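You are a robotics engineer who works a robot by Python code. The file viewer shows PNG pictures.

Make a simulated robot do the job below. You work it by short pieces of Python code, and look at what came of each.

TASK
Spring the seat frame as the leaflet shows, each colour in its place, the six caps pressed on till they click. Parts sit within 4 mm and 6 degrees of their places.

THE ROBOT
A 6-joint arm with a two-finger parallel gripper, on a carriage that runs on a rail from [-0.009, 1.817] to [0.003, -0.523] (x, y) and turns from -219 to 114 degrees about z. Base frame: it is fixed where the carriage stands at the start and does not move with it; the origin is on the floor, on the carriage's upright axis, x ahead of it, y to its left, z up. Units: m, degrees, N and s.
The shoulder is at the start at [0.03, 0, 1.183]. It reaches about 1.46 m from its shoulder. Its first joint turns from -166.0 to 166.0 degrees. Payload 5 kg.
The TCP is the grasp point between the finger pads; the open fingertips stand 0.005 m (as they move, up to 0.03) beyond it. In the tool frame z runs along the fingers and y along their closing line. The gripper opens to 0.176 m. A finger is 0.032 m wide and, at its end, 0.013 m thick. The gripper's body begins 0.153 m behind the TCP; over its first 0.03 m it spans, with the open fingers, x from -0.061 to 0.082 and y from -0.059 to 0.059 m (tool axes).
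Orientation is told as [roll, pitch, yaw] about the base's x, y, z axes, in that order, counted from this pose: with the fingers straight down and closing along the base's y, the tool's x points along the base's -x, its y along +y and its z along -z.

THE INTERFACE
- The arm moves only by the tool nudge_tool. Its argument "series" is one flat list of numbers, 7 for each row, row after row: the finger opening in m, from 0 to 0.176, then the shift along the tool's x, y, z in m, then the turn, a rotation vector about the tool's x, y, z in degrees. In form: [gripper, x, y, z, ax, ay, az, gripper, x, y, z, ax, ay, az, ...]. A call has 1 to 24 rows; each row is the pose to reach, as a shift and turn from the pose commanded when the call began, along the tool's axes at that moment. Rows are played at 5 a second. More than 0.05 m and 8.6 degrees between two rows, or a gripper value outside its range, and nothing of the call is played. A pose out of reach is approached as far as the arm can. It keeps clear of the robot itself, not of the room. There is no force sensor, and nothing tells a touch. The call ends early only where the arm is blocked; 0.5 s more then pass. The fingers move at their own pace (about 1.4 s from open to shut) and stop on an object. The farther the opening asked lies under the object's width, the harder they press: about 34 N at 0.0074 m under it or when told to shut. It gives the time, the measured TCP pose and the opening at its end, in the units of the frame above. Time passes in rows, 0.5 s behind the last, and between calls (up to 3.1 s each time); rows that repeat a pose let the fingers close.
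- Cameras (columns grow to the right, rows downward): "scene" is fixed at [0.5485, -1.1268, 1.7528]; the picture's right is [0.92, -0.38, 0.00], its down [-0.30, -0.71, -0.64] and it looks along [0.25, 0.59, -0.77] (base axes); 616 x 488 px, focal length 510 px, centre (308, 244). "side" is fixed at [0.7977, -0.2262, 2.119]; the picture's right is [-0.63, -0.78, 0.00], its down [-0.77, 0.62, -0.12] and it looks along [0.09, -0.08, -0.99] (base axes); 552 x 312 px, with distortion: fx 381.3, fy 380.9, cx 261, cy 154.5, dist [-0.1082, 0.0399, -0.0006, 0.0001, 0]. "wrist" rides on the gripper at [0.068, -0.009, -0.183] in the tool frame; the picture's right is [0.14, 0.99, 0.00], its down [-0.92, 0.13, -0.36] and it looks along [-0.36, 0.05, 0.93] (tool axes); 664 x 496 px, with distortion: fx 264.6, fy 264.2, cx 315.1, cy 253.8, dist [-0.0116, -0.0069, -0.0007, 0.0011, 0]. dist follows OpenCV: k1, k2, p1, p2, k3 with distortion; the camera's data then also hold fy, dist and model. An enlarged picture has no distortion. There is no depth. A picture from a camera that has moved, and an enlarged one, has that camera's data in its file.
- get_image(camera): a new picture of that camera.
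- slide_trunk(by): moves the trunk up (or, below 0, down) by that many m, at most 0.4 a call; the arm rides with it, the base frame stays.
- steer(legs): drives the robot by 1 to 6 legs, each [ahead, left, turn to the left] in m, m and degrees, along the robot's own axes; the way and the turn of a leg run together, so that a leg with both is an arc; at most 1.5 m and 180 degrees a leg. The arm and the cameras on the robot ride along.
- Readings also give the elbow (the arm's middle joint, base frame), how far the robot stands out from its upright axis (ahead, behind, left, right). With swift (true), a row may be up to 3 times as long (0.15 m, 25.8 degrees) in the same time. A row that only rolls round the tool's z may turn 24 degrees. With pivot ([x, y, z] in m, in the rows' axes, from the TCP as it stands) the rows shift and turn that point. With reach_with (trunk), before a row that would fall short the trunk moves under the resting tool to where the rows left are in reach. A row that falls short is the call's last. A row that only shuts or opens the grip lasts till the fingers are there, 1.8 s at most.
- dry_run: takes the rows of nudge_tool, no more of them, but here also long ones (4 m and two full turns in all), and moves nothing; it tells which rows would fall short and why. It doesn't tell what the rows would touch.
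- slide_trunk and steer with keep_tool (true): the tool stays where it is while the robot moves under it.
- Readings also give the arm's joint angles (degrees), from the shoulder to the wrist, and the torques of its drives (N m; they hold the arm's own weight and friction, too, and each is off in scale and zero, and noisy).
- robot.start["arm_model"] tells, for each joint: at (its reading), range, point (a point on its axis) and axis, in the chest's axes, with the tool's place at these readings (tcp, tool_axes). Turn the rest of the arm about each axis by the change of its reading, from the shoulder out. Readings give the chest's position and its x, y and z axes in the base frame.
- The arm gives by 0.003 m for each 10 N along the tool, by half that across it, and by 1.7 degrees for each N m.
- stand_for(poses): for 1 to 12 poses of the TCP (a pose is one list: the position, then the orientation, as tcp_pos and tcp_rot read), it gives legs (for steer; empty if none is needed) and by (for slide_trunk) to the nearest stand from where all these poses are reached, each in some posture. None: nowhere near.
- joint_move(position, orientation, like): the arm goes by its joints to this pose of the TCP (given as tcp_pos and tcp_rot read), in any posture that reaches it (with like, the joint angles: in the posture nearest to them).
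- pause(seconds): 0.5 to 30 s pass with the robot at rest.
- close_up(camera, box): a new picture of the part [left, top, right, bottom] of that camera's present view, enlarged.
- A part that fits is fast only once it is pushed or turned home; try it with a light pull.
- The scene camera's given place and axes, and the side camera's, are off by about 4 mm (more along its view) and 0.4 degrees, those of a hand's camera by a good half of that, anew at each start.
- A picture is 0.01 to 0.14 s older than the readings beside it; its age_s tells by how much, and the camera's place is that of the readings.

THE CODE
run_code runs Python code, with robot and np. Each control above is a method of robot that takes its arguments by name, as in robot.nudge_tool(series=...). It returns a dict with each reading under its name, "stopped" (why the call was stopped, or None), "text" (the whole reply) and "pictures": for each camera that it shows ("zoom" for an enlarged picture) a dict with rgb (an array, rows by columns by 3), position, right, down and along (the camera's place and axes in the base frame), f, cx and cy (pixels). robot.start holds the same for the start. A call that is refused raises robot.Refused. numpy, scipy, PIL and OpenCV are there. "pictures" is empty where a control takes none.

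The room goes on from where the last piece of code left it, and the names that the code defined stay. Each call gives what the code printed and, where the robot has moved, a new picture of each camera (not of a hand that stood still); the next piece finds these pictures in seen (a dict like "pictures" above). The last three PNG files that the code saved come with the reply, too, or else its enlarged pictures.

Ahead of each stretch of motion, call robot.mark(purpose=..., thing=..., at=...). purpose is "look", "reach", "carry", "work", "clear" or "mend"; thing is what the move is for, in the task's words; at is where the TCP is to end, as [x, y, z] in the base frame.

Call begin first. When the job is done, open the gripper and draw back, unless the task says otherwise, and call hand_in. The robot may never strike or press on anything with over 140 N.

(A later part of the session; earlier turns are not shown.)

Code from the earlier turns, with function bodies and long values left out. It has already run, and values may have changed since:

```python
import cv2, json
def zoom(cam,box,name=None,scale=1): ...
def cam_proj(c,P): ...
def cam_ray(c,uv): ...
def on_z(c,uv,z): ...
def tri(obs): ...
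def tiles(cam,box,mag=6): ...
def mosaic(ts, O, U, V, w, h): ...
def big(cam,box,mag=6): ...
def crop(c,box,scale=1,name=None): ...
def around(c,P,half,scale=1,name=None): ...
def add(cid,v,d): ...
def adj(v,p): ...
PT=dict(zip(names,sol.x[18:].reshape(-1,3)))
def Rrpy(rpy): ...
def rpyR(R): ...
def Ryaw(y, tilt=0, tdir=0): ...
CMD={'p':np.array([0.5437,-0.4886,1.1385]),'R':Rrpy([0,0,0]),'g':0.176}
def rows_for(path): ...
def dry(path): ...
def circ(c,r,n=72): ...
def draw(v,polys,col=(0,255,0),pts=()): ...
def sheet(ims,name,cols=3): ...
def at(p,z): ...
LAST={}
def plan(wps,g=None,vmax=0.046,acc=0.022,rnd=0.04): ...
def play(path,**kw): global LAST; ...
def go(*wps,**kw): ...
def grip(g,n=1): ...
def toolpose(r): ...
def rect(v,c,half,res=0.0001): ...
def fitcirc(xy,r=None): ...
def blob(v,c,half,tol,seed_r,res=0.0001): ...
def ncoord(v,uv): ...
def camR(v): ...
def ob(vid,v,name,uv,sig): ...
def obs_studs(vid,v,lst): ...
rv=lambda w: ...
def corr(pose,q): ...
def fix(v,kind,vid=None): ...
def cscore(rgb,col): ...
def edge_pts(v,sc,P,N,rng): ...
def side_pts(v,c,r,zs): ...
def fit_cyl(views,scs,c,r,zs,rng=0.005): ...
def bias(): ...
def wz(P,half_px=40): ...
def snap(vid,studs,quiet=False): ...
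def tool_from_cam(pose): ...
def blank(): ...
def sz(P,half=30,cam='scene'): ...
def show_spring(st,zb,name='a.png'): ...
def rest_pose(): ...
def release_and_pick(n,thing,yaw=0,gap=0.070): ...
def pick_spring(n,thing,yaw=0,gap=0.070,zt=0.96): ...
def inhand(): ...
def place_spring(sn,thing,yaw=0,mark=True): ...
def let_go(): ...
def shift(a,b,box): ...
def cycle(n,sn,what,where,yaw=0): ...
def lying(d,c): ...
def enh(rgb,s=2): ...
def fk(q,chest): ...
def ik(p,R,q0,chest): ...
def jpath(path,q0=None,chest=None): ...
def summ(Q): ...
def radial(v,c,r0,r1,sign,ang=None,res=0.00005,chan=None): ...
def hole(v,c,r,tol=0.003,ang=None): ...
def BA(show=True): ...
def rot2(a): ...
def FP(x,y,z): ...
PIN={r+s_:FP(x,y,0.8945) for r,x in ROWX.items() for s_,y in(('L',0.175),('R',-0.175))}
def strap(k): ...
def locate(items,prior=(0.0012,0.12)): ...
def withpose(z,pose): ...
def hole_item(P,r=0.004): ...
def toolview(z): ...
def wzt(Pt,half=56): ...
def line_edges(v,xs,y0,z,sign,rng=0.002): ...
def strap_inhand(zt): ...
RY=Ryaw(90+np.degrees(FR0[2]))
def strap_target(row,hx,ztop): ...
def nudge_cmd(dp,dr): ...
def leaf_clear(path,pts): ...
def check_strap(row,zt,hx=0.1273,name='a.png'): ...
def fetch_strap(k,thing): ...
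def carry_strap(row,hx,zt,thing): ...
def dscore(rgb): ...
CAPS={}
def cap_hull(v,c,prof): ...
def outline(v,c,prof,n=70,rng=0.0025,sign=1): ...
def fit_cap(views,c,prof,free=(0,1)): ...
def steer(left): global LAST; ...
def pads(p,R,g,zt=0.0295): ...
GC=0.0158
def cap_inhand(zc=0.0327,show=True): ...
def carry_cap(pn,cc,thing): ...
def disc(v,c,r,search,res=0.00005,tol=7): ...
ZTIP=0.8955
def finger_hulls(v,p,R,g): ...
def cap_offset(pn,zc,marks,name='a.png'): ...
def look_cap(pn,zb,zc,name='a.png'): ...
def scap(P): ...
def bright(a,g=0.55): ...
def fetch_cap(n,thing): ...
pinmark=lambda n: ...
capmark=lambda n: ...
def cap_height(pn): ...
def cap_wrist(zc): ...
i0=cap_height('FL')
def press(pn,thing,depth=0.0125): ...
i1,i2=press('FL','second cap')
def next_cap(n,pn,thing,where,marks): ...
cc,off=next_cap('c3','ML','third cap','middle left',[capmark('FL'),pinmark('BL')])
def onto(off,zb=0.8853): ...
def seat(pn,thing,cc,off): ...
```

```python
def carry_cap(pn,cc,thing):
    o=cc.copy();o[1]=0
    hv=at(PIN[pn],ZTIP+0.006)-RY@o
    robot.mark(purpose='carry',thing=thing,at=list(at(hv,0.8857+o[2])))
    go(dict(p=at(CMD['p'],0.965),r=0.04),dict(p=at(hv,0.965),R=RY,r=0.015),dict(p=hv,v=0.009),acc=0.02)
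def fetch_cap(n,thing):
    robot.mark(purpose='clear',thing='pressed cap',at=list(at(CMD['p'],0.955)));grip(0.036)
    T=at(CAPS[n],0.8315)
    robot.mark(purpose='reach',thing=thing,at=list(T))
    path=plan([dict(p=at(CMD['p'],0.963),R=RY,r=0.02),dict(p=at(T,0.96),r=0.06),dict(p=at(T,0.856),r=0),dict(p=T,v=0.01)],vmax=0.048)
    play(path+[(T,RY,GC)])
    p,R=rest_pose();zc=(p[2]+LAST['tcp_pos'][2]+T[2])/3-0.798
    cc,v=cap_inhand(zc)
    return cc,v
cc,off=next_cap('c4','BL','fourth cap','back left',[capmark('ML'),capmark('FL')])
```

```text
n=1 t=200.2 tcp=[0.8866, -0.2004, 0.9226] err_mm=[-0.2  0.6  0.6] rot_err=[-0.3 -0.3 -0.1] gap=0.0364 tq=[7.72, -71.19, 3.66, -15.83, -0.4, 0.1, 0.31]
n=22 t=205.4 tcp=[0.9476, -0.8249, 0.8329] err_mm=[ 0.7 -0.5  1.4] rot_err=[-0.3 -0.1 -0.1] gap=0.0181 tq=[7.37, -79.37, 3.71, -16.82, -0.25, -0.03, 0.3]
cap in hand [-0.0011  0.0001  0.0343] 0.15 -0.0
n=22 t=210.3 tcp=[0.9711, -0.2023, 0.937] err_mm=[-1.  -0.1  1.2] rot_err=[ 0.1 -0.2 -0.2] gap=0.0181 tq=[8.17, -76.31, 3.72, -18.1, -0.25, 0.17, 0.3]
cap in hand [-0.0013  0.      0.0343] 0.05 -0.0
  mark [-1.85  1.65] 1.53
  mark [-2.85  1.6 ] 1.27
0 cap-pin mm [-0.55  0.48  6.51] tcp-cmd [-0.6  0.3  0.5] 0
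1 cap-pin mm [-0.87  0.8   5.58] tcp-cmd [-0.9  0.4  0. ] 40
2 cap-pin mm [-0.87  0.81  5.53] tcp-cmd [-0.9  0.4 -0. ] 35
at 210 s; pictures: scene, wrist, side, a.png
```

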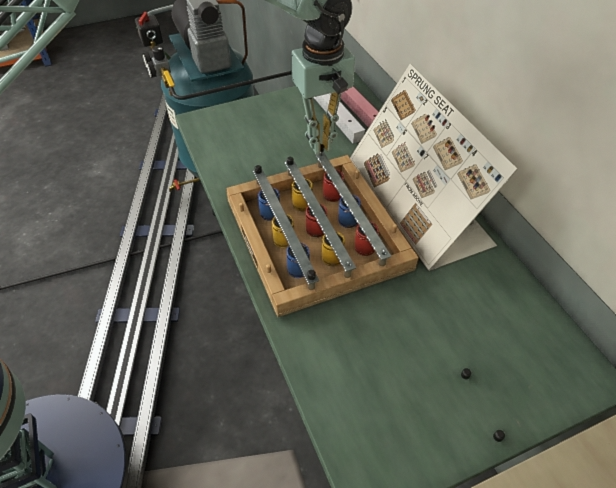

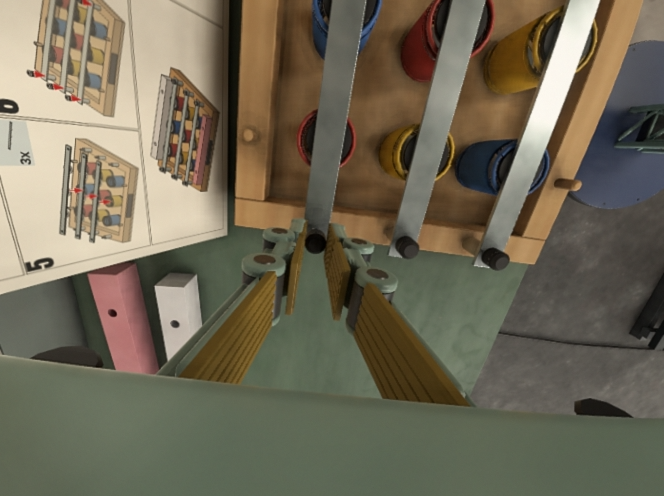

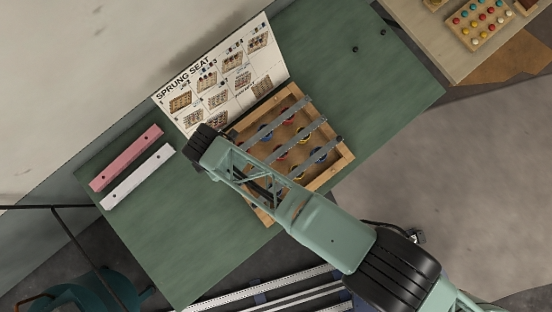

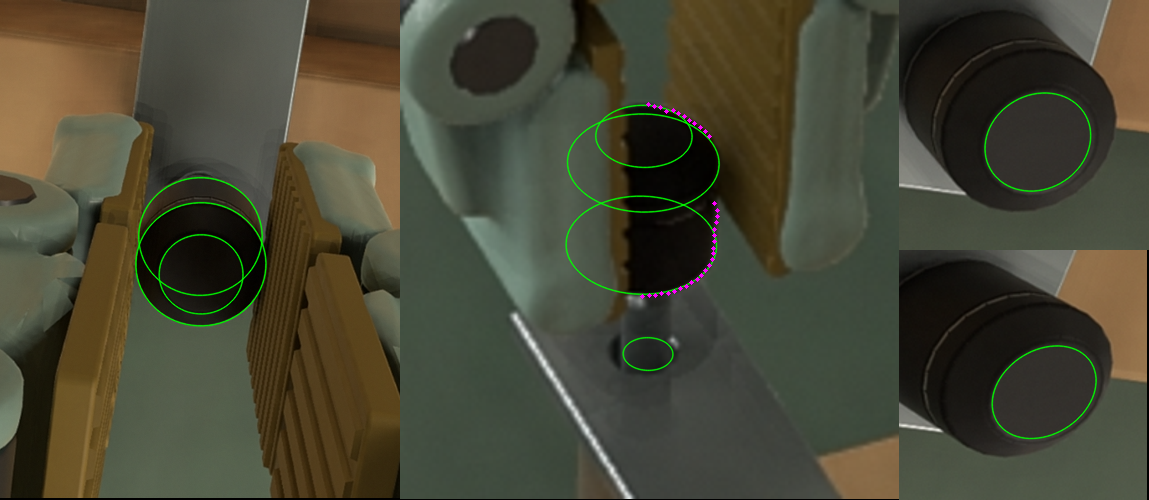

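```python
off[0]*=0.85
seat('BL','fourth cap',cc,off)
```

```text
cmd shifted [-0.591   0.6442 -0.3747]
n=5 t=211.7 tcp=[0.9718, -0.2029, 0.9234] err_mm=[-0.4 -0.5  3.7] rot_err=[ 0.1 -0.1 -0.2] gap=0.0181 tq=[8.26, -75.9, 3.94, -18.09, -0.57, -0.09, 0.28]
cap in hand [-0.0013  0.0001  0.0343] 0.06 -0.01
n=5 t=213.4 tcp=[0.9714, -0.2019, 0.9189] err_mm=[-0.8  0.5 11.7] rot_err=[ 0.2 -0.1 -0.2] gap=0.0181 tq=[9.01, -57.73, 3.77, -10.57, -0.58, -0.93, 0.19]
n=6 t=214.8 tcp=[0.9717, -0.2049, 0.9227] err_mm=[-0.5 -2.5  0. ] rot_err=[-0.1  0.  -0.1] gap=0.0181 tq=[9.93, -82.48, 3.52, -20.39, -1.02, -0.32, 0.29]
at 215 s; pictures: scene, wrist, side, a.png
```

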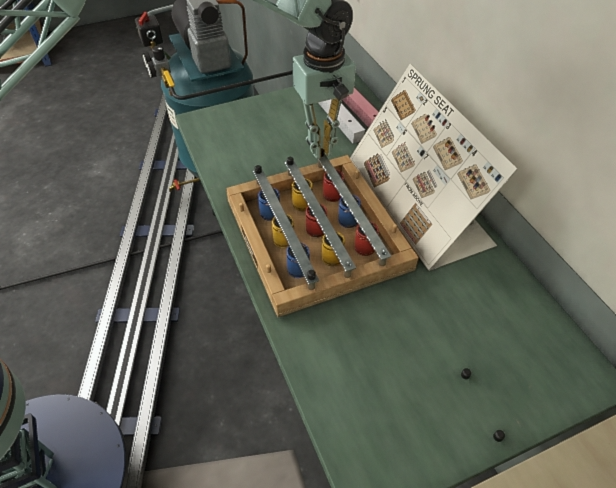

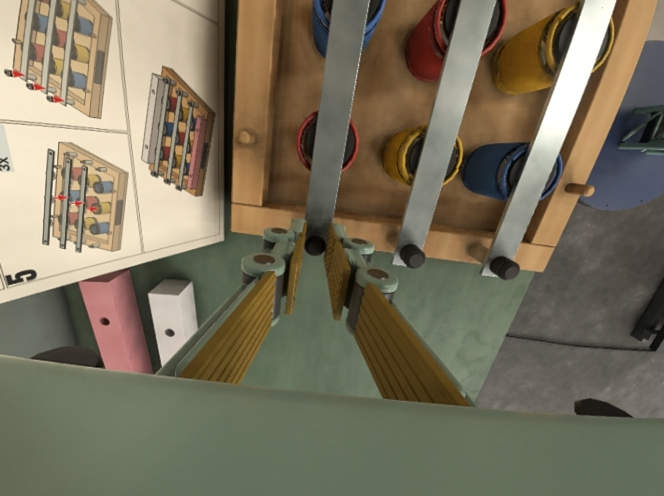

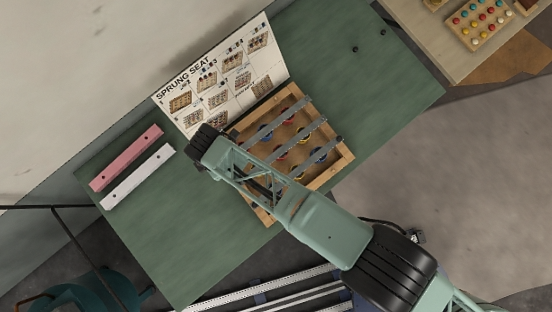

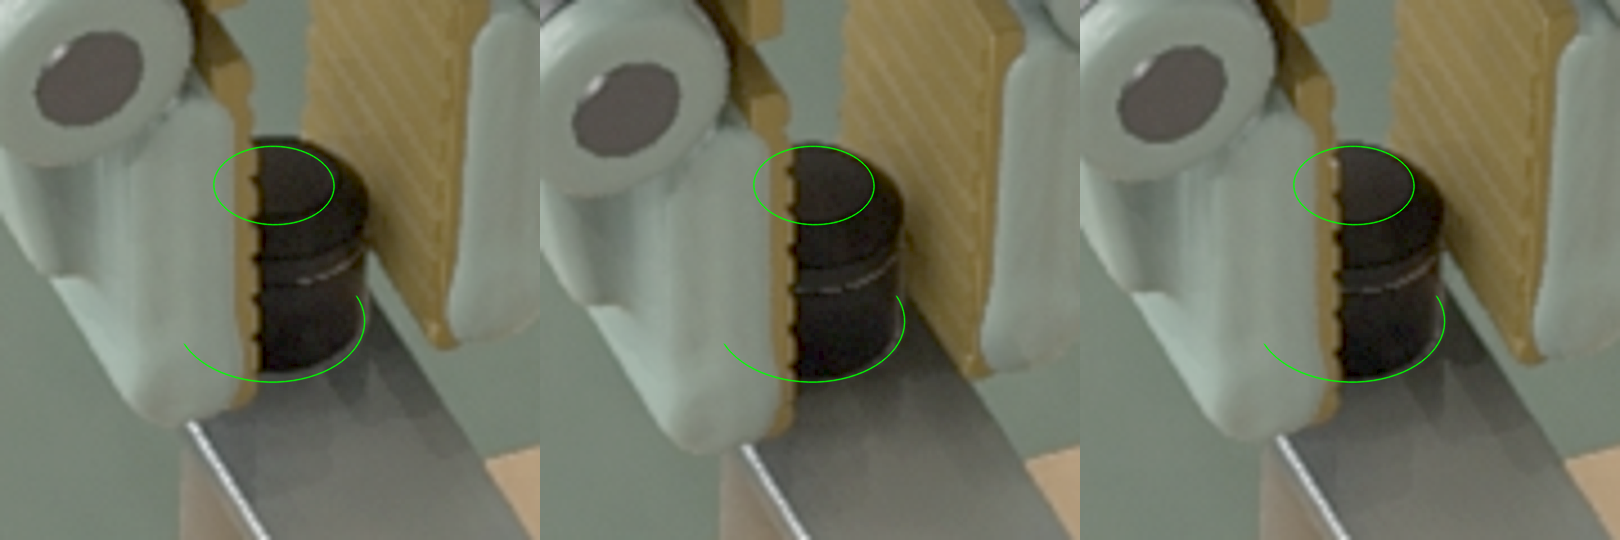

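```python
capmark=lambda n:(at(PIN[n],0.9022),0.0059)
cc,off=next_cap('c5','MR','fifth cap','middle right',[capmark('FR'),pinmark('BR')])
```

```text
n=1 t=215.6 tcp=[0.9702, -0.2048, 0.925] err_mm=[-2.  -2.4  2.3] rot_err=[-0.1 -0.1 -0.2] gap=0.0358 tq=[7.49, -76.44, 3.38, -17.77, -0.34, 0.02, 0.33]
n=22 t=220.9 tcp=[1.0104, -0.8331, 0.8352] err_mm=[-0.6 -0.3  3.7] rot_err=[ 0.   0.  -0.2] gap=0.0179 tq=[7.73, -82.76, 3.69, -18.94, -0.24, 0.16, 0.29]
cap in hand [-0.0009  0.0001  0.0362] 0.2 0.04
n=15 t=224.4 tcp=[0.8807, -0.5499, 0.9378] err_mm=[-1.5  0.9  0.1] rot_err=[ 0.   0.1 -0.2] gap=0.0179 tq=[7.66, -67.33, 3.55, -15.49, -0.31, 0.13, 0.35]
cap in hand [-0.001   0.      0.0362] 0.05 0.0
  mark [-0.87  1.23] 1.9
  mark [-0.87  1.08] 0.73
0 cap-pin mm [-0.04 -0.53  5.31] tcp-cmd [ 0.1 -0.6 -0.7] 0
1 cap-pin mm [-0.16 -0.36  5.13] tcp-cmd [-0.1 -0.5 -0.7] 40
2 cap-pin mm [-0.16 -0.35  5.1 ] tcp-cmd [-0.1 -0.5 -0.7] 33
at 224 s; pictures: scene, wrist, side, a.png
```

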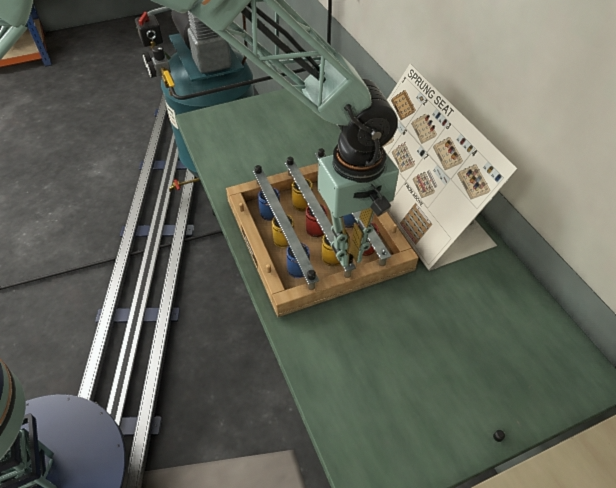

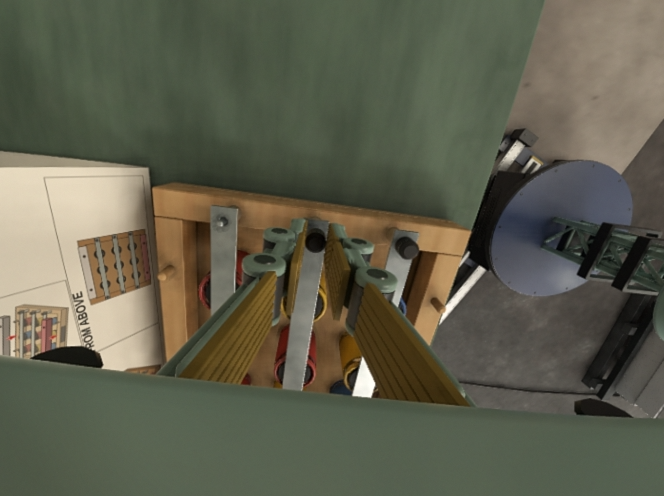

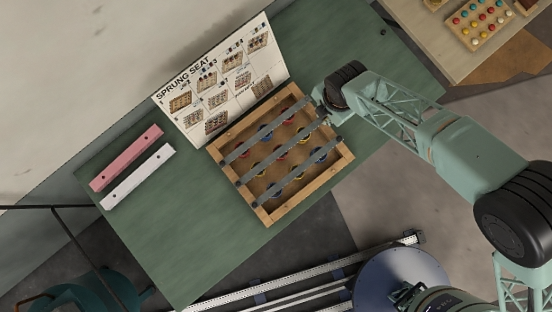

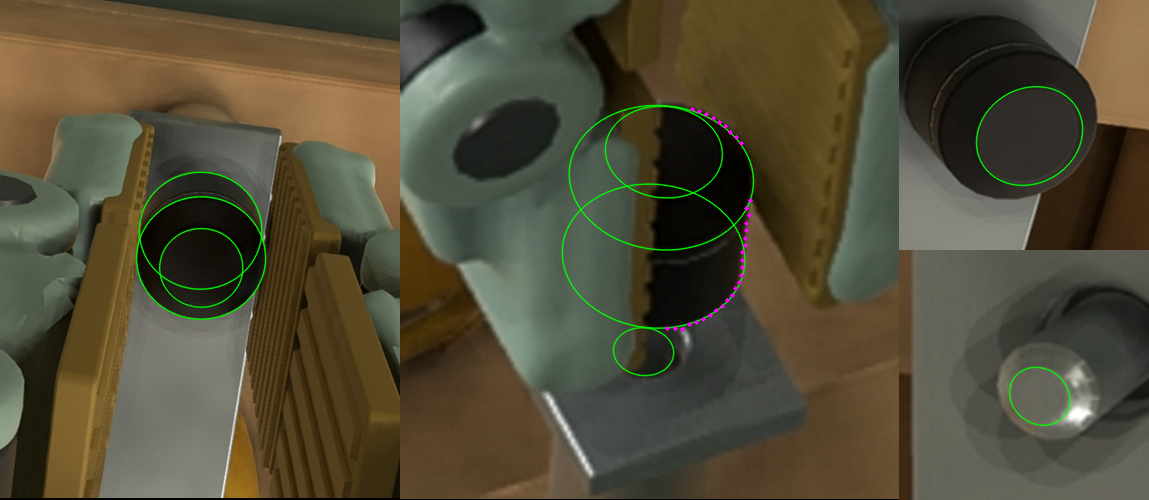

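```python
seat('MR','fifth cap',cc,off)
```

```text
cmd shifted [-0.125  -0.2832 -0.7195]
n=5 t=225.8 tcp=[0.8811, -0.5523, 0.9252] err_mm=[-1.2 -1.6  3.5] rot_err=[ 0.   0.1 -0.1] gap=0.0179 tq=[7.6, -67.87, 3.8, -15.4, -0.31, 0.01, 0.26]
cap in hand [-0.0009  0.      0.0362] 0.22 0.01
n=5 t=227.3 tcp=[0.8807, -0.5509, 0.9216] err_mm=[-1.6 -0.2 12.4] rot_err=[-0.  -0.3 -0.2] gap=0.0177 tq=[10.33, -49.18, 4.05, -9.47, -1.26, -0.42, 0.28]
n=6 t=228.8 tcp=[0.8803, -0.5516, 0.9269] err_mm=[-2.  -0.9  2.2] rot_err=[-0.21 -0.4  -0.1 ] gap=0.0177 tq=[7.1, -71.68, 3.65, -16.63, -0.31, -0.2, 0.28]
at 229 s; pictures: scene, wrist, side, a.png
```

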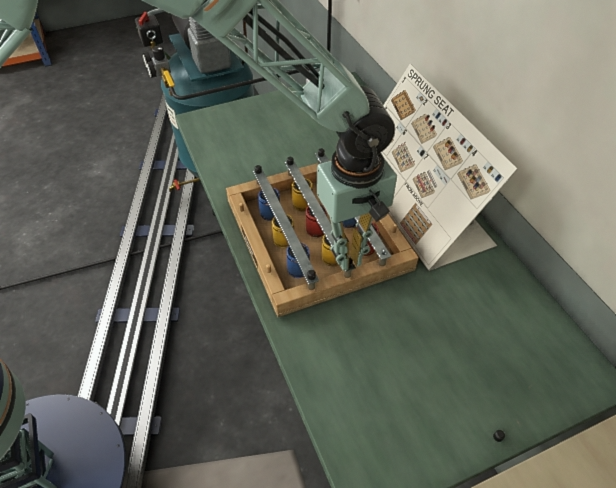

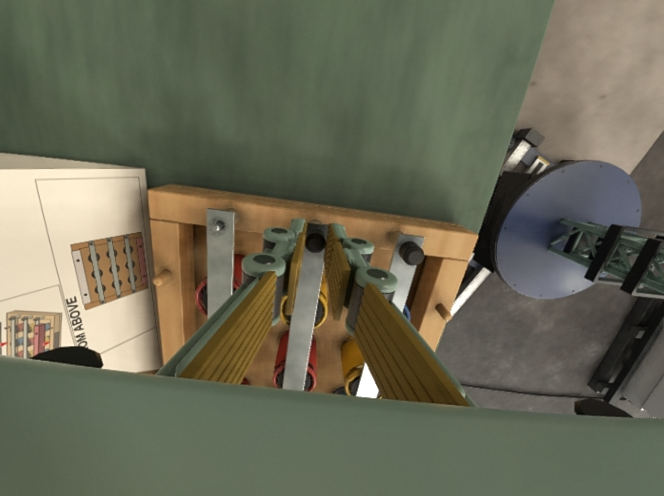

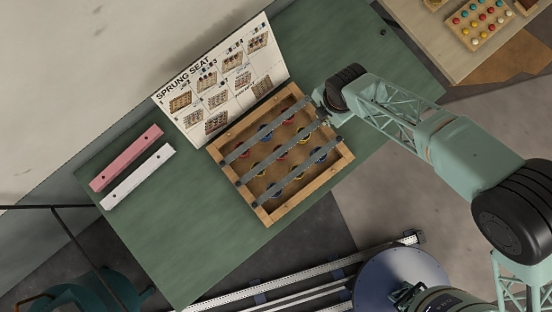

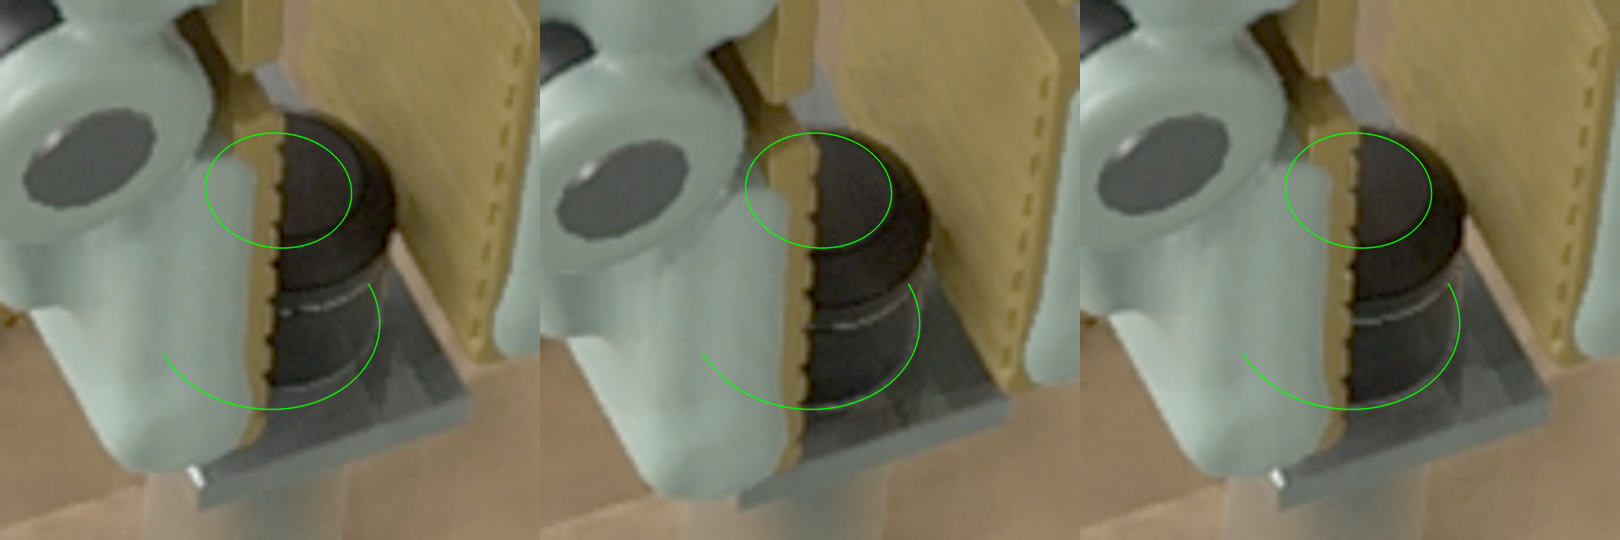

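```python
nudge_cmd([-0.0008,-0.0004,0.002],[0,0,-0.1])
cc,off=next_cap('c6','BR','sixth cap','back right',[capmark('MR'),capmark('FR')])
```

```text
n=1 t=229.6 tcp=[0.88, -0.552, 0.9275] err_mm=[-1.5 -0.9  0.8] rot_err=[-0.1 -0.2 -0.1] gap=0.0355 tq=[7.77, -67.97, 4.03, -14.55, -0.21, 0.02, 0.23]
n=17 t=233.9 tcp=[0.9955, -0.962, 0.8332] err_mm=[-1.8 -2.5  1.7] rot_err=[-0.1 -0.2  0.1] gap=0.0175 tq=[7.82, -85.61, 3.84, -20.63, -0.19, 0.18, 0.31]
cap in hand [-0.0031  0.0001  0.0345] 0.16 -0.01
n=17 t=237.7 tcp=[0.9655, -0.5541, 0.9375] err_mm=[-1.7  0.   1.5] rot_err=[-0.1 -0.1  0.1] gap=0.0175 tq=[7.39, -75.14, 3.51, -17.71, -0.2, 0.15, 0.28]
cap in hand [-0.0031  0.0001  0.0345] 0.06 0.01
  mark [-1.28  0.43] 1.85
  mark [-1.13  0.57] 2.39
0 cap-pin mm [ 0.61 -0.77  6.76] tcp-cmd [ 0.6 -0.8  0.8] 0
1 cap-pin mm [ 0.42 -0.58  6.44] tcp-cmd [ 0.5 -0.7  0.5] 22
2 cap-pin mm [ 0.53 -0.7   6.42] tcp-cmd [ 0.6 -0.8  0.6] 9
at 238 s; pictures: scene, wrist, side, a.png
```

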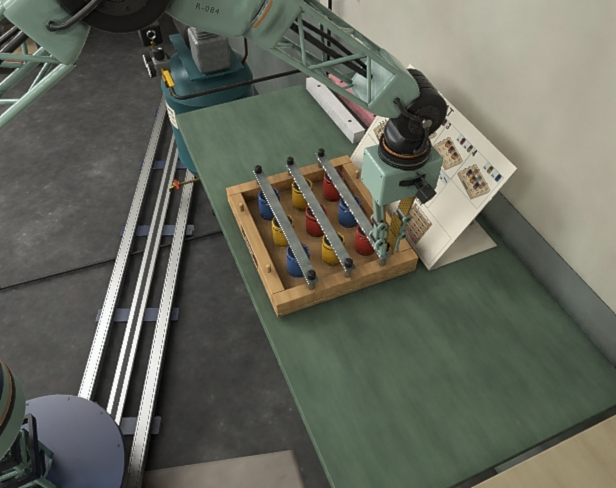

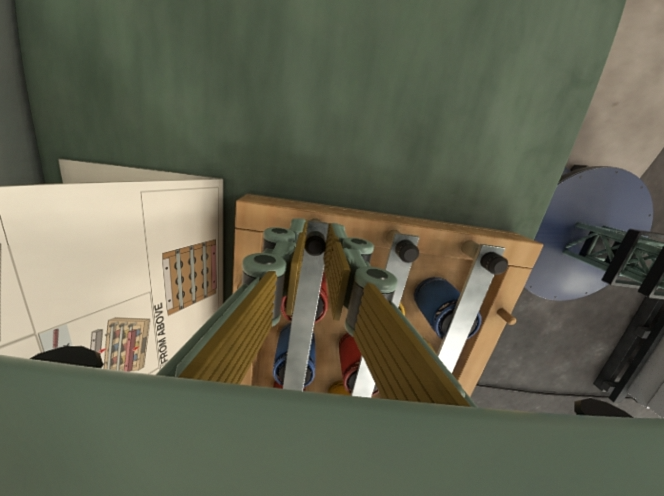

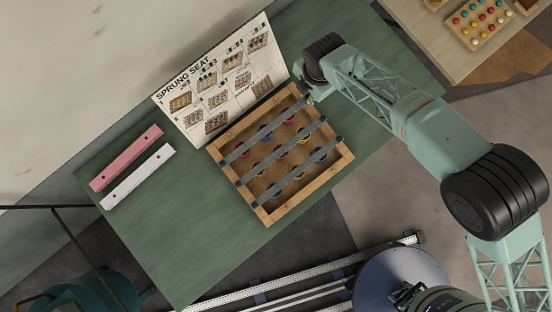

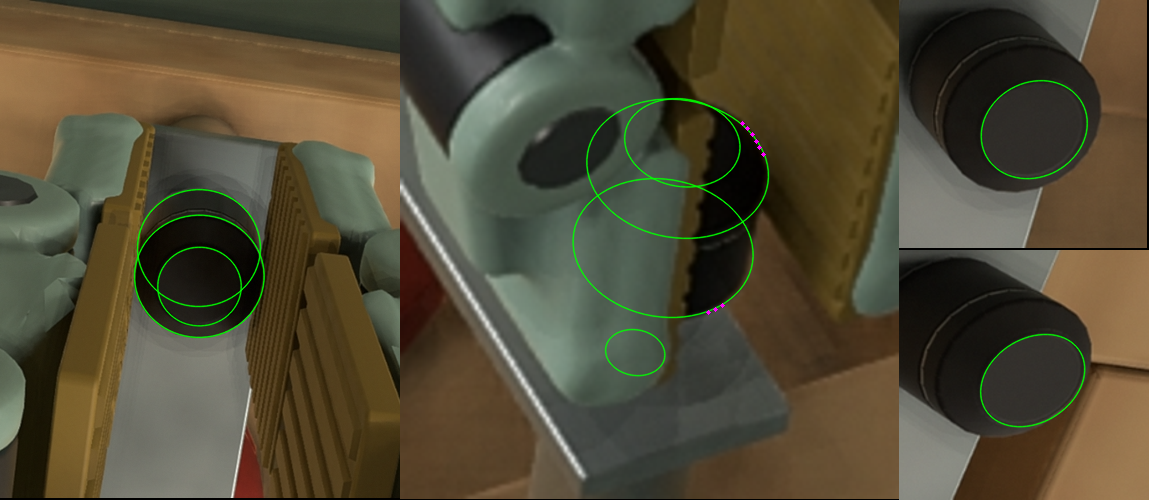

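```python
seat('BR','sixth cap',cc,off)
```

```text
cmd shifted [ 0.4274 -0.5628  0.3376]
n=5 t=238.8 tcp=[0.9656, -0.554, 0.9228] err_mm=[-1.5 -0.   3.1] rot_err=[0.  0.  0.3] gap=0.0175 tq=[8.91, -70.73, 3.81, -17.59, -0.32, -1.04, 0.23]
cap in hand [-0.0031  0.0001  0.0345] 0.09 -0.01
n=5 t=240.4 tcp=[0.9652, -0.5539, 0.9178] err_mm=[-1.9  0.1 10.6] rot_err=[ 0.1 -0.1  0.4] gap=0.0175 tq=[8.31, -56.13, 3.9, -11.88, -0.4, -1.89, 0.38]
n=6 t=242.1 tcp=[0.9656, -0.554, 0.9216] err_mm=[-1.5 -0.  -1.1] rot_err=[-0.2 -0.1  0.2] gap=0.0175 tq=[8.6, -80.17, 3.87, -21.96, -0.28, -0.74, 0.25]
at 242 s; pictures: scene, wrist, side, a.png
```

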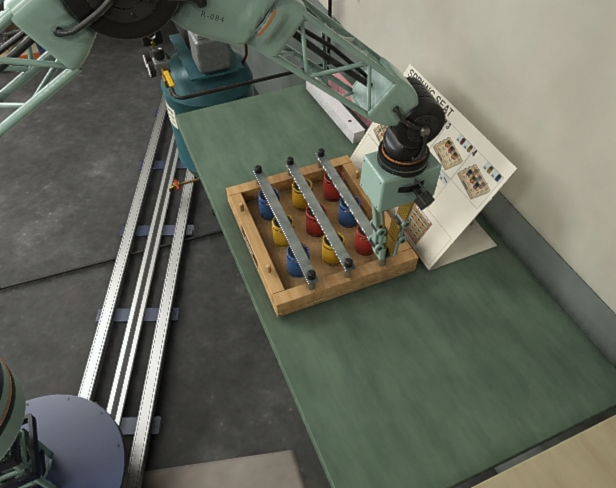

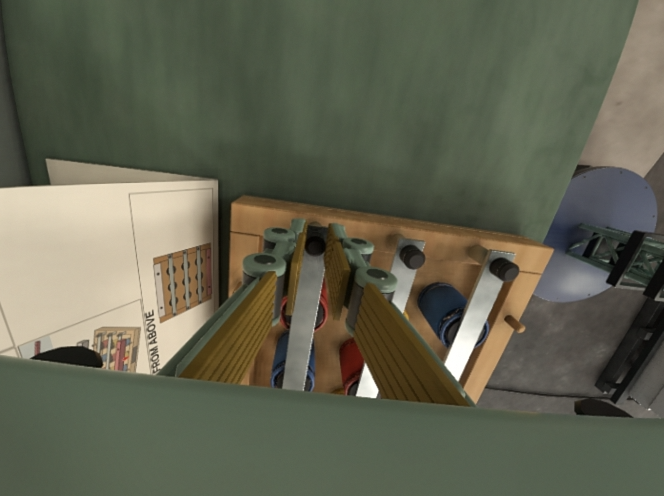

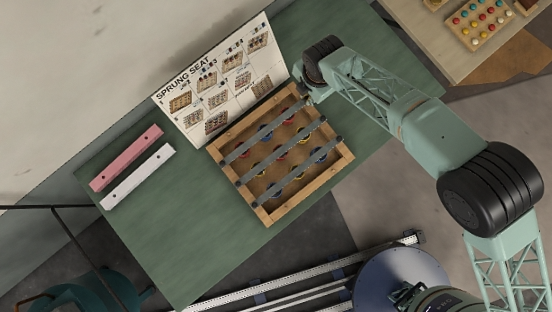

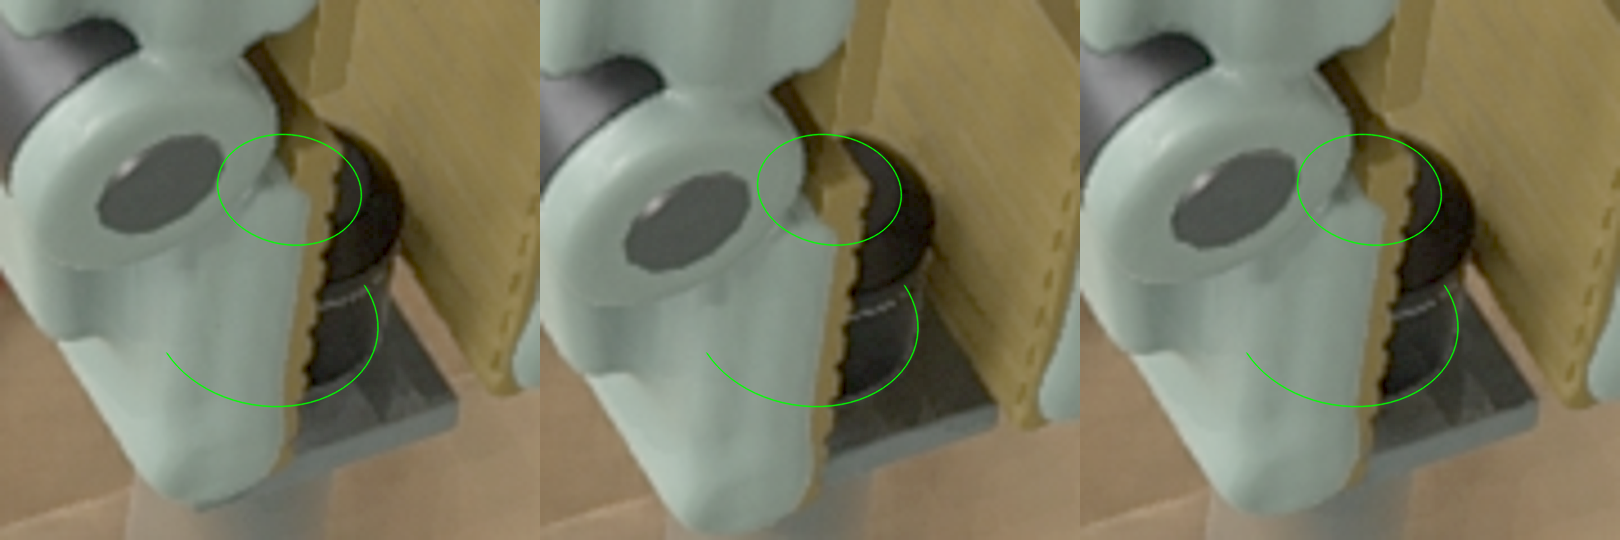

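```python
BAR={}
for n,P in [('wL',PT['wL']),('wR',PT['wR']+[0.005,0,0]),('kL',PT['kL']),('kR',PT['kR'])]:
    v_=fix(sz(P,cam='side'),'D');c,r,e=hole(v_,at(P,0.835),0.006,0.004);BAR[n]=c;print(n,c,round(r*1000,2),round(e*1000,2))
def bar(k):
    a_,b_=BAR[k+'R'],BAR[k+'L'];u=b_-a_;return (a_+b_)/2,np.degrees(np.arctan2(u[1],u[0]))
print(bar('w'),bar('k'))
DOW={r+s_:FP(x,y,0.868) for r,x in(('F',-0.155),('B',0.155)) for s_,y in(('L',0.1),('R',-0.1))}
robot.mark(purpose='clear',thing='pressed cap',at=list(at(CMD['p'],0.965)));grip(0.04)
cw,yw=bar('w')
robot.mark(purpose='reach',thing='white bar',at=list(at(cw,0.842)))
go(at(CMD['p'],0.965))
steer(0.46)
p,R=rest_pose();print(p,rpyR(R),LAST['chest position'],LAST['joint angles'])
CMD['p']=(p+np.array(LAST['tcp_pos']))/2;CMD['R']=R
ims=[]
for n in DOW:
    P=DOW[n];v_=fix(sz(P),'S');ims.append(draw(around(v_,P-[0,0,0.01],50,3.5),[circ(P+[0,0,0.001],0.003),circ(P-[0,0,0.001],0.0045),circ(at(P,0.847),0.0045)]))
for n in PIN: ims.append(cv2.resize(cap_height(n),(350,350)))
sheet(ims,'a.png',5)
```

```text
wL [1.1232 0.1579 0.835 ] 6.08 0.03
wR [ 1.1344 -0.0416  0.835 ] 6.11 0.05
kL [1.1987 0.1511 0.835 ] 6.12 0.03
kR [ 1.2141 -0.0482  0.835 ] 6.1 0.05
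(array([1.1288, 0.0581, 0.835 ]), np.float64(93.22323267888682)) (array([1.2064, 0.0514, 0.835 ]), np.float64(94.43215721138955))
n=1 t=242.8 tcp=[0.9667, -0.5553, 0.9237] err_mm=[-0.4 -1.3  1. ] rot_err=[-0.2 -0.2  0.2] gap=0.0394 tq=[7.79, -74.44, 4.0, -17.1, -0.31, 0.11, 0.42]
n=3 t=243.9 tcp=[0.967, -0.5524, 0.9656] err_mm=[-0.1  1.6  0.6] rot_err=[-0.2 -0.2  0.2] gap=0.0394 tq=[7.52, -73.19, 3.23, -17.91, -0.29, 0.15, 0.27]
None [-0.0049  0.4676  0.    ] [0.9612, -0.1029, 0.9652] [-0.2, 0.2, 88.3] [[0.9999, -0.0173, -0.0001], [0.0173, 0.9999, 0.0001], [0.0001, -0.0001, 1.0]] [-0.15, 0.2]
cmd [ 0.9622 -0.0864  0.965 ] [ 0.      0.     89.2041]
[ 0.9629 -0.1028  0.9641] [-0.1961  0.1238 88.2869] [-0.0016, 0.0038, 1.1828] [5.5, 51.7, 0.0, 75.9, -0.2, 52.2, -94.6]
at 247 s; pictures: scene, wrist, side, a.png
```

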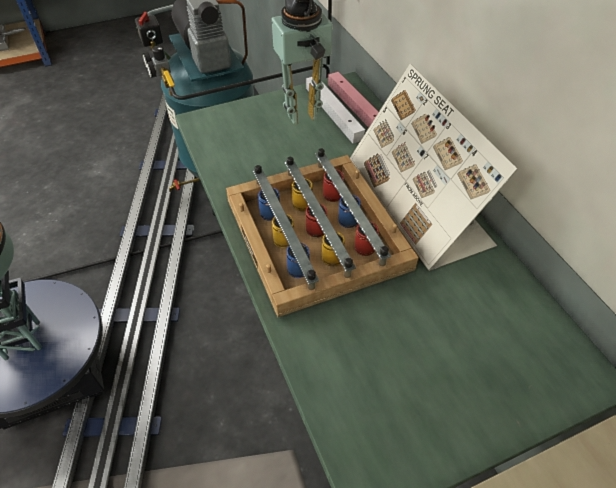

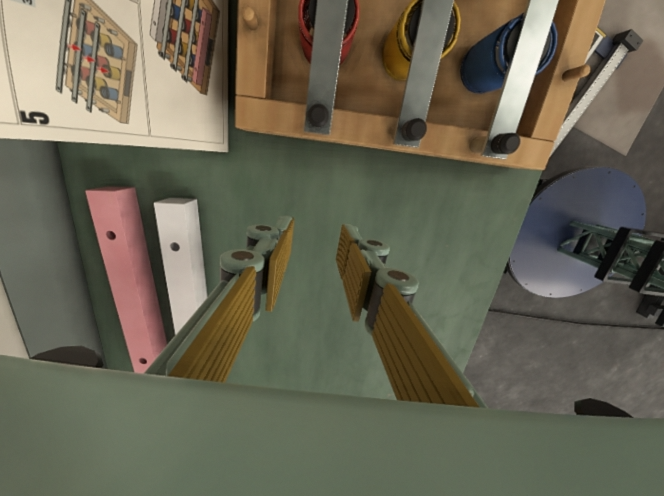

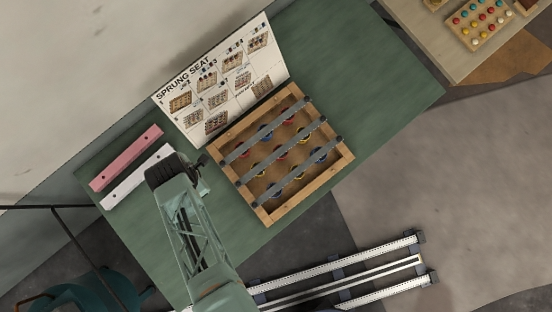

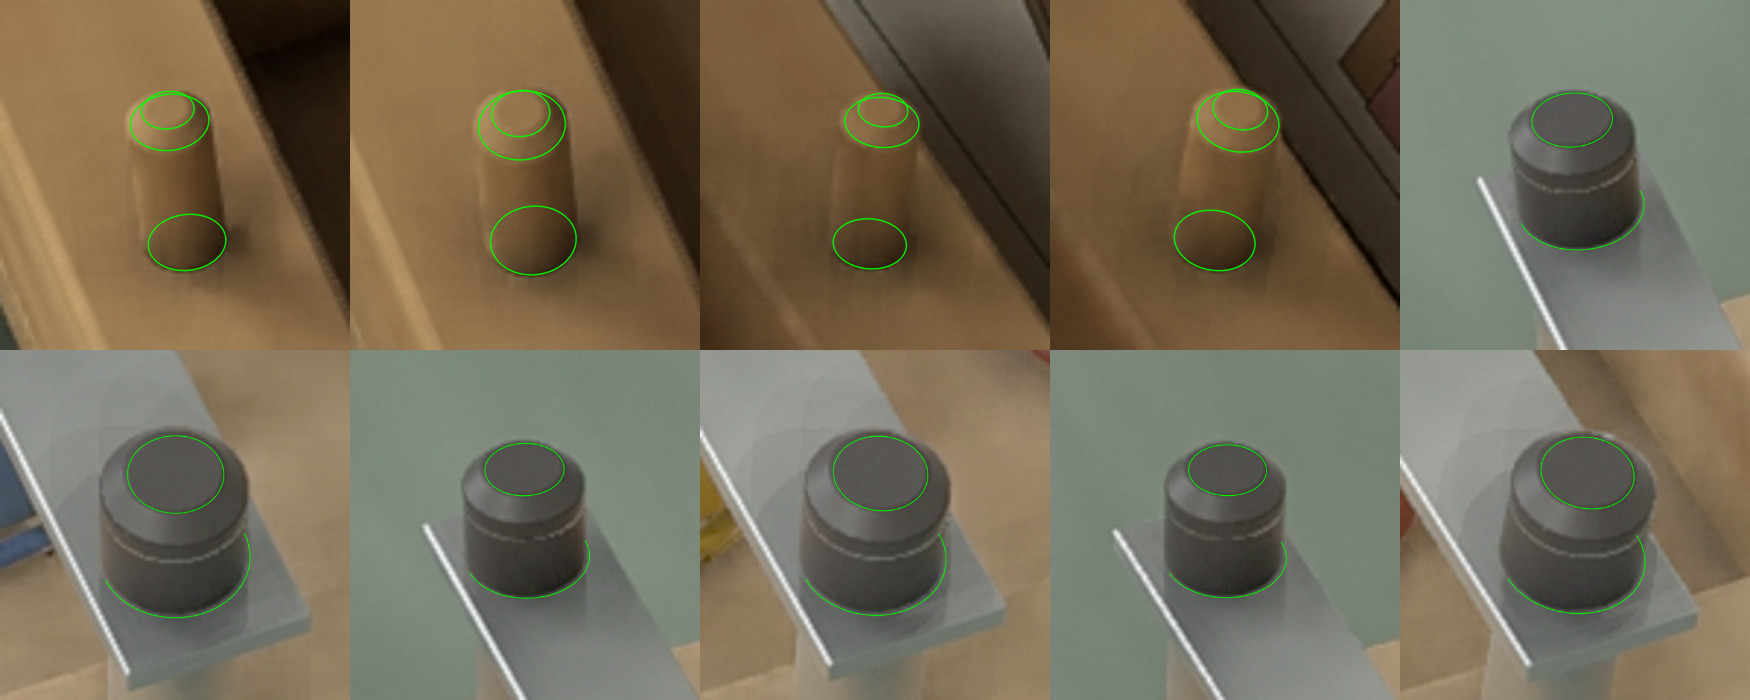

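```python
def cap_item(n):
    P,r=capmark(n);z=wz(P)
    if z is None: return []
    zf=fix(z,'W');c,sc,im=disc(zf,P,r,0.005);return [(z,P,cam_proj(zf,c)[0],0.00025)]
pose=locate(cap_item('FL')+cap_item('ML')+cap_item('BL')+hole_item(BAR['wR'],0.006)+hole_item(BAR['kR'],0.006))
p,R=tool_from_cam(pose);print(p,rpyR(R));CMD['p']=p;CMD['R']=R
T=at(cw,0.843);Rw=Ryaw(yw)
path=plan([dict(p=at(T,0.925),R=Rw,g=0.056,r=0.05,v=0.04),dict(p=at(T,0.875),r=0),dict(p=T,v=0.012)],acc=0.016)
Q,e=jpath(path);print(len(path),summ(Q),e);assert e<0.5 and Q[:,3].min()>20
play(path+[(T,Rw,0.030)]);print(LAST['joint angles'])
def bar_inhand(zt):
    out=[];ims=[]
    for x in(0.1,-0.1):
        v,_=wzt([x,0,zt]);c,r,e=hole(v,[x,0,zt],0.006,0.006);out.append(c);print('hole',c,round(r*1000,2),round(e*1000,2));ims.append(draw(v,[circ(c,0.006)])[:,80:580])
    return out,ims
hs,ims=bar_inhand(0.008);sheet(ims+[sz(at(T,0.84))['rgb']],'a.png',3)
```

```text
loc corr [-0.1 -0.3 -0.7] [-0.    0.02 -0.06] res [-0.1  0.4  0.2 -0.3 -1.  -0.8  1.7  0.8 -0.5 -0.4]
[ 0.963  -0.1033  0.9647] [-0.2019  0.1213 88.3448]
12 min [ -3.  52.  32.  -0.  53. -95.] max [  6.  77.  74.   0.  74. -90.] step [ 2.  5. 10.  0.  5.  1.] 3.2029934260435766e-10
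n=13 t=251.5 tcp=[1.1293, 0.0551, 0.8424] err_mm=[ 0.5 -3.  -0.6] rot_err=[-0.01  0.1  -0.12] gap=0.0359 tq=[7.95, -87.0, 3.89, -20.63, -0.3, 0.13, 0.33]
[-3.6, 76.6, 0.0, 32.8, 0.0, 70.7, -90.5]
hole [0.0982 0.0001 0.008 ] 6.08 0.07
hole [-0.1022  0.0005  0.008 ] 6.12 0.07
at 251 s; pictures: scene, wrist, side, a.png
```

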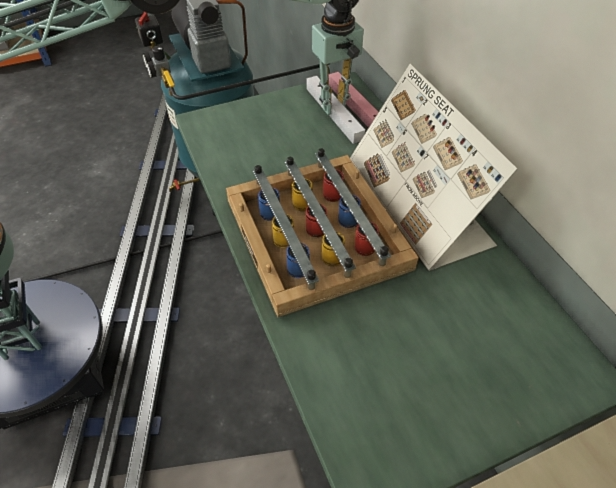

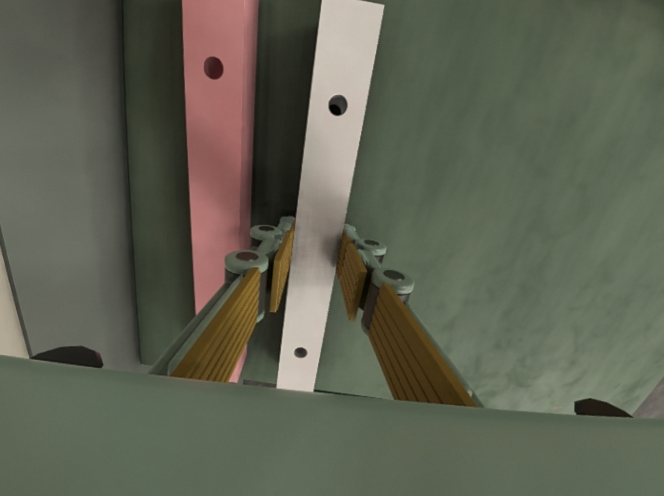

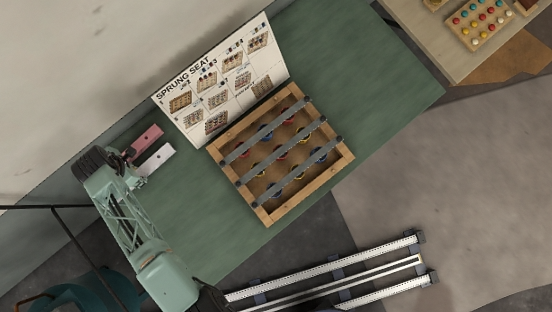

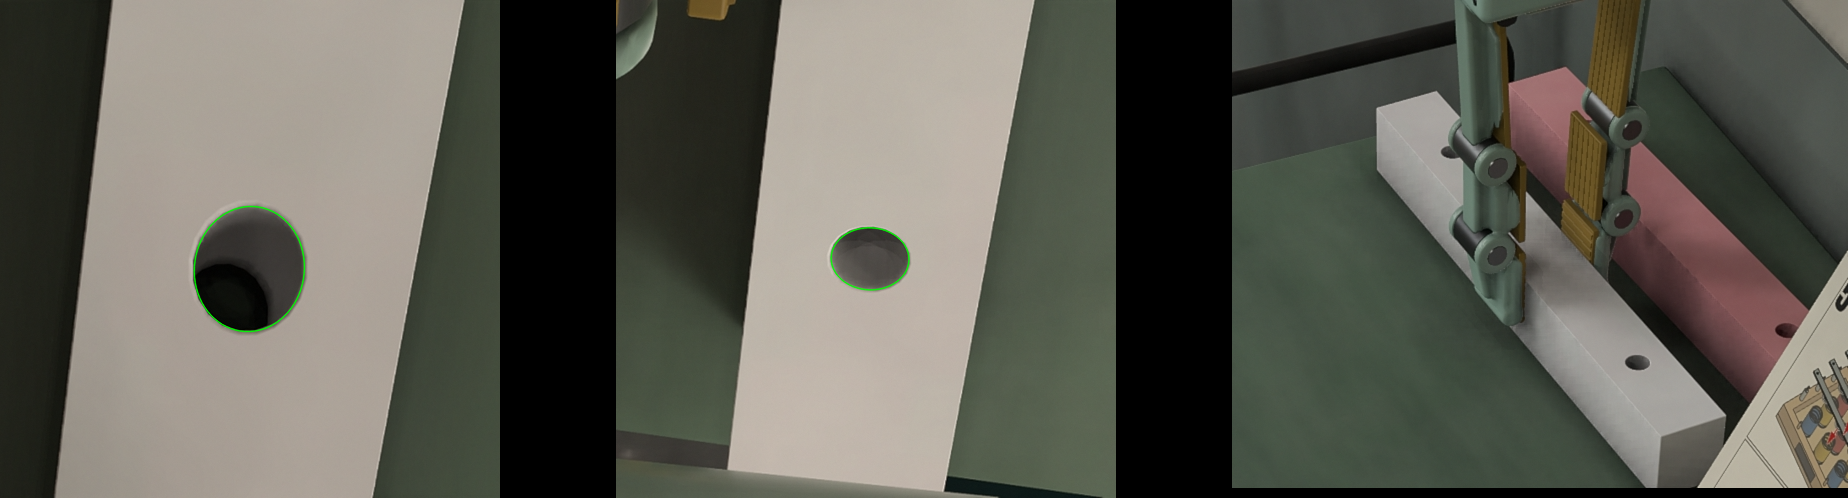

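```python
nudge_cmd([0,-0.001,0],[0,0,-0.1])
mid=np.array([-0.0018,0.0002,0.0076])
def bar_target(row,mid,ztop,R=None):
    R=RY if R is None else R
    return at((DOW[row+'L']+DOW[row+'R'])/2,ztop)-R@mid
hv=bar_target('B',mid,0.912)
robot.mark(purpose='carry',thing='white bar to the back dowels',at=list(bar_target('B',mid,0.8838)))
path=plan([dict(p=at(CMD['p'],0.885),v=0.025,r=0.025),dict(p=[1.048,0.02,0.94],R=RY,r=0.04),dict(p=at(hv,0.94),r=0.012),dict(p=hv,v=0.008)],acc=0.016)
cl=leaf_clear(path,[[x,-0.018,0.045] for x in(-0.157,0,0.157)]+[[0,-0.046,-0.012]]);Q,e=jpath(path);print(len(path),cl,summ(Q),e);assert cl>0.02 and e<0.5
play(path)
def check_bar(row,zt,name='a.png'):
    ims=[];res={}
    for side in 'LR':
        P=at(DOW[row+side],zt);ob_=[]
        for cam,k in(('side','D'),('scene','S')):
            v=fix(sz(P,cam=cam),k)
            try:
                c,r,e=hole(v,P,0.006,0.005);ok=abs(r-0.0061)<0.0004 and e<0.00018
            except Exception: ok=False;c=P;r=e=0
            print(side,cam,np.round((c-P)*1000,2)[:2],round(r*1000,2),round(e*1000,2),ok)
            if ok: ob_.append((v,cam_proj(v,c)[0]))
            h=45 if k=='D' else 65
            ims.append(draw(around(v,P-[0,0,0.005],h,190/h),[circ(P,0.006)]))
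        res[side]=ob_
        if len(ob_)==2: q,e=tri(ob_);print('  tri',side,np.round((q-P)*1000,2),e)
    v,_=wzt([0.1,0,0.008]);ims.append(bright(v['rgb'][60:440,142:522],0.6))
    sheet(ims,name,5);return res
res=check_bar('B',0.912)
```

```text
18 0.04118423271832299 min [  -3.   60.   32.   -0.   61. -110.] max [ 21.  76.  59.   0.  72. -89.] step [ 2.  6. 11.  0.  5.  2.] 1.1879386363489175e-09
n=18 t=255.5 tcp=[1.0414, -0.3783, 0.9208] err_mm=[1.6 0.5 1.2] rot_err=[-0.1 -0.1  0.1] gap=0.0359 tq=[7.83, -84.64, 3.65, -20.34, -0.24, 0.18, 0.3]
L side [1.43 0.4 ] 6.08 0.04 True
L scene [2.15 1.09] 6.02 0.06 True
  tri L [1.48 0.36 0.75] [array([-0.1, -0.4]), array([-0.5,  0.1])]
R side [2.62 0.26] 6.04 0.05 True
R scene [3.41 1.33] 6.07 0.03 True
  tri R [2.54 0.44 1.18] [array([-0.1, -0.3]), array([-0.4,  0.1])]
at 255 s; pictures: scene, wrist, side, a.png
```

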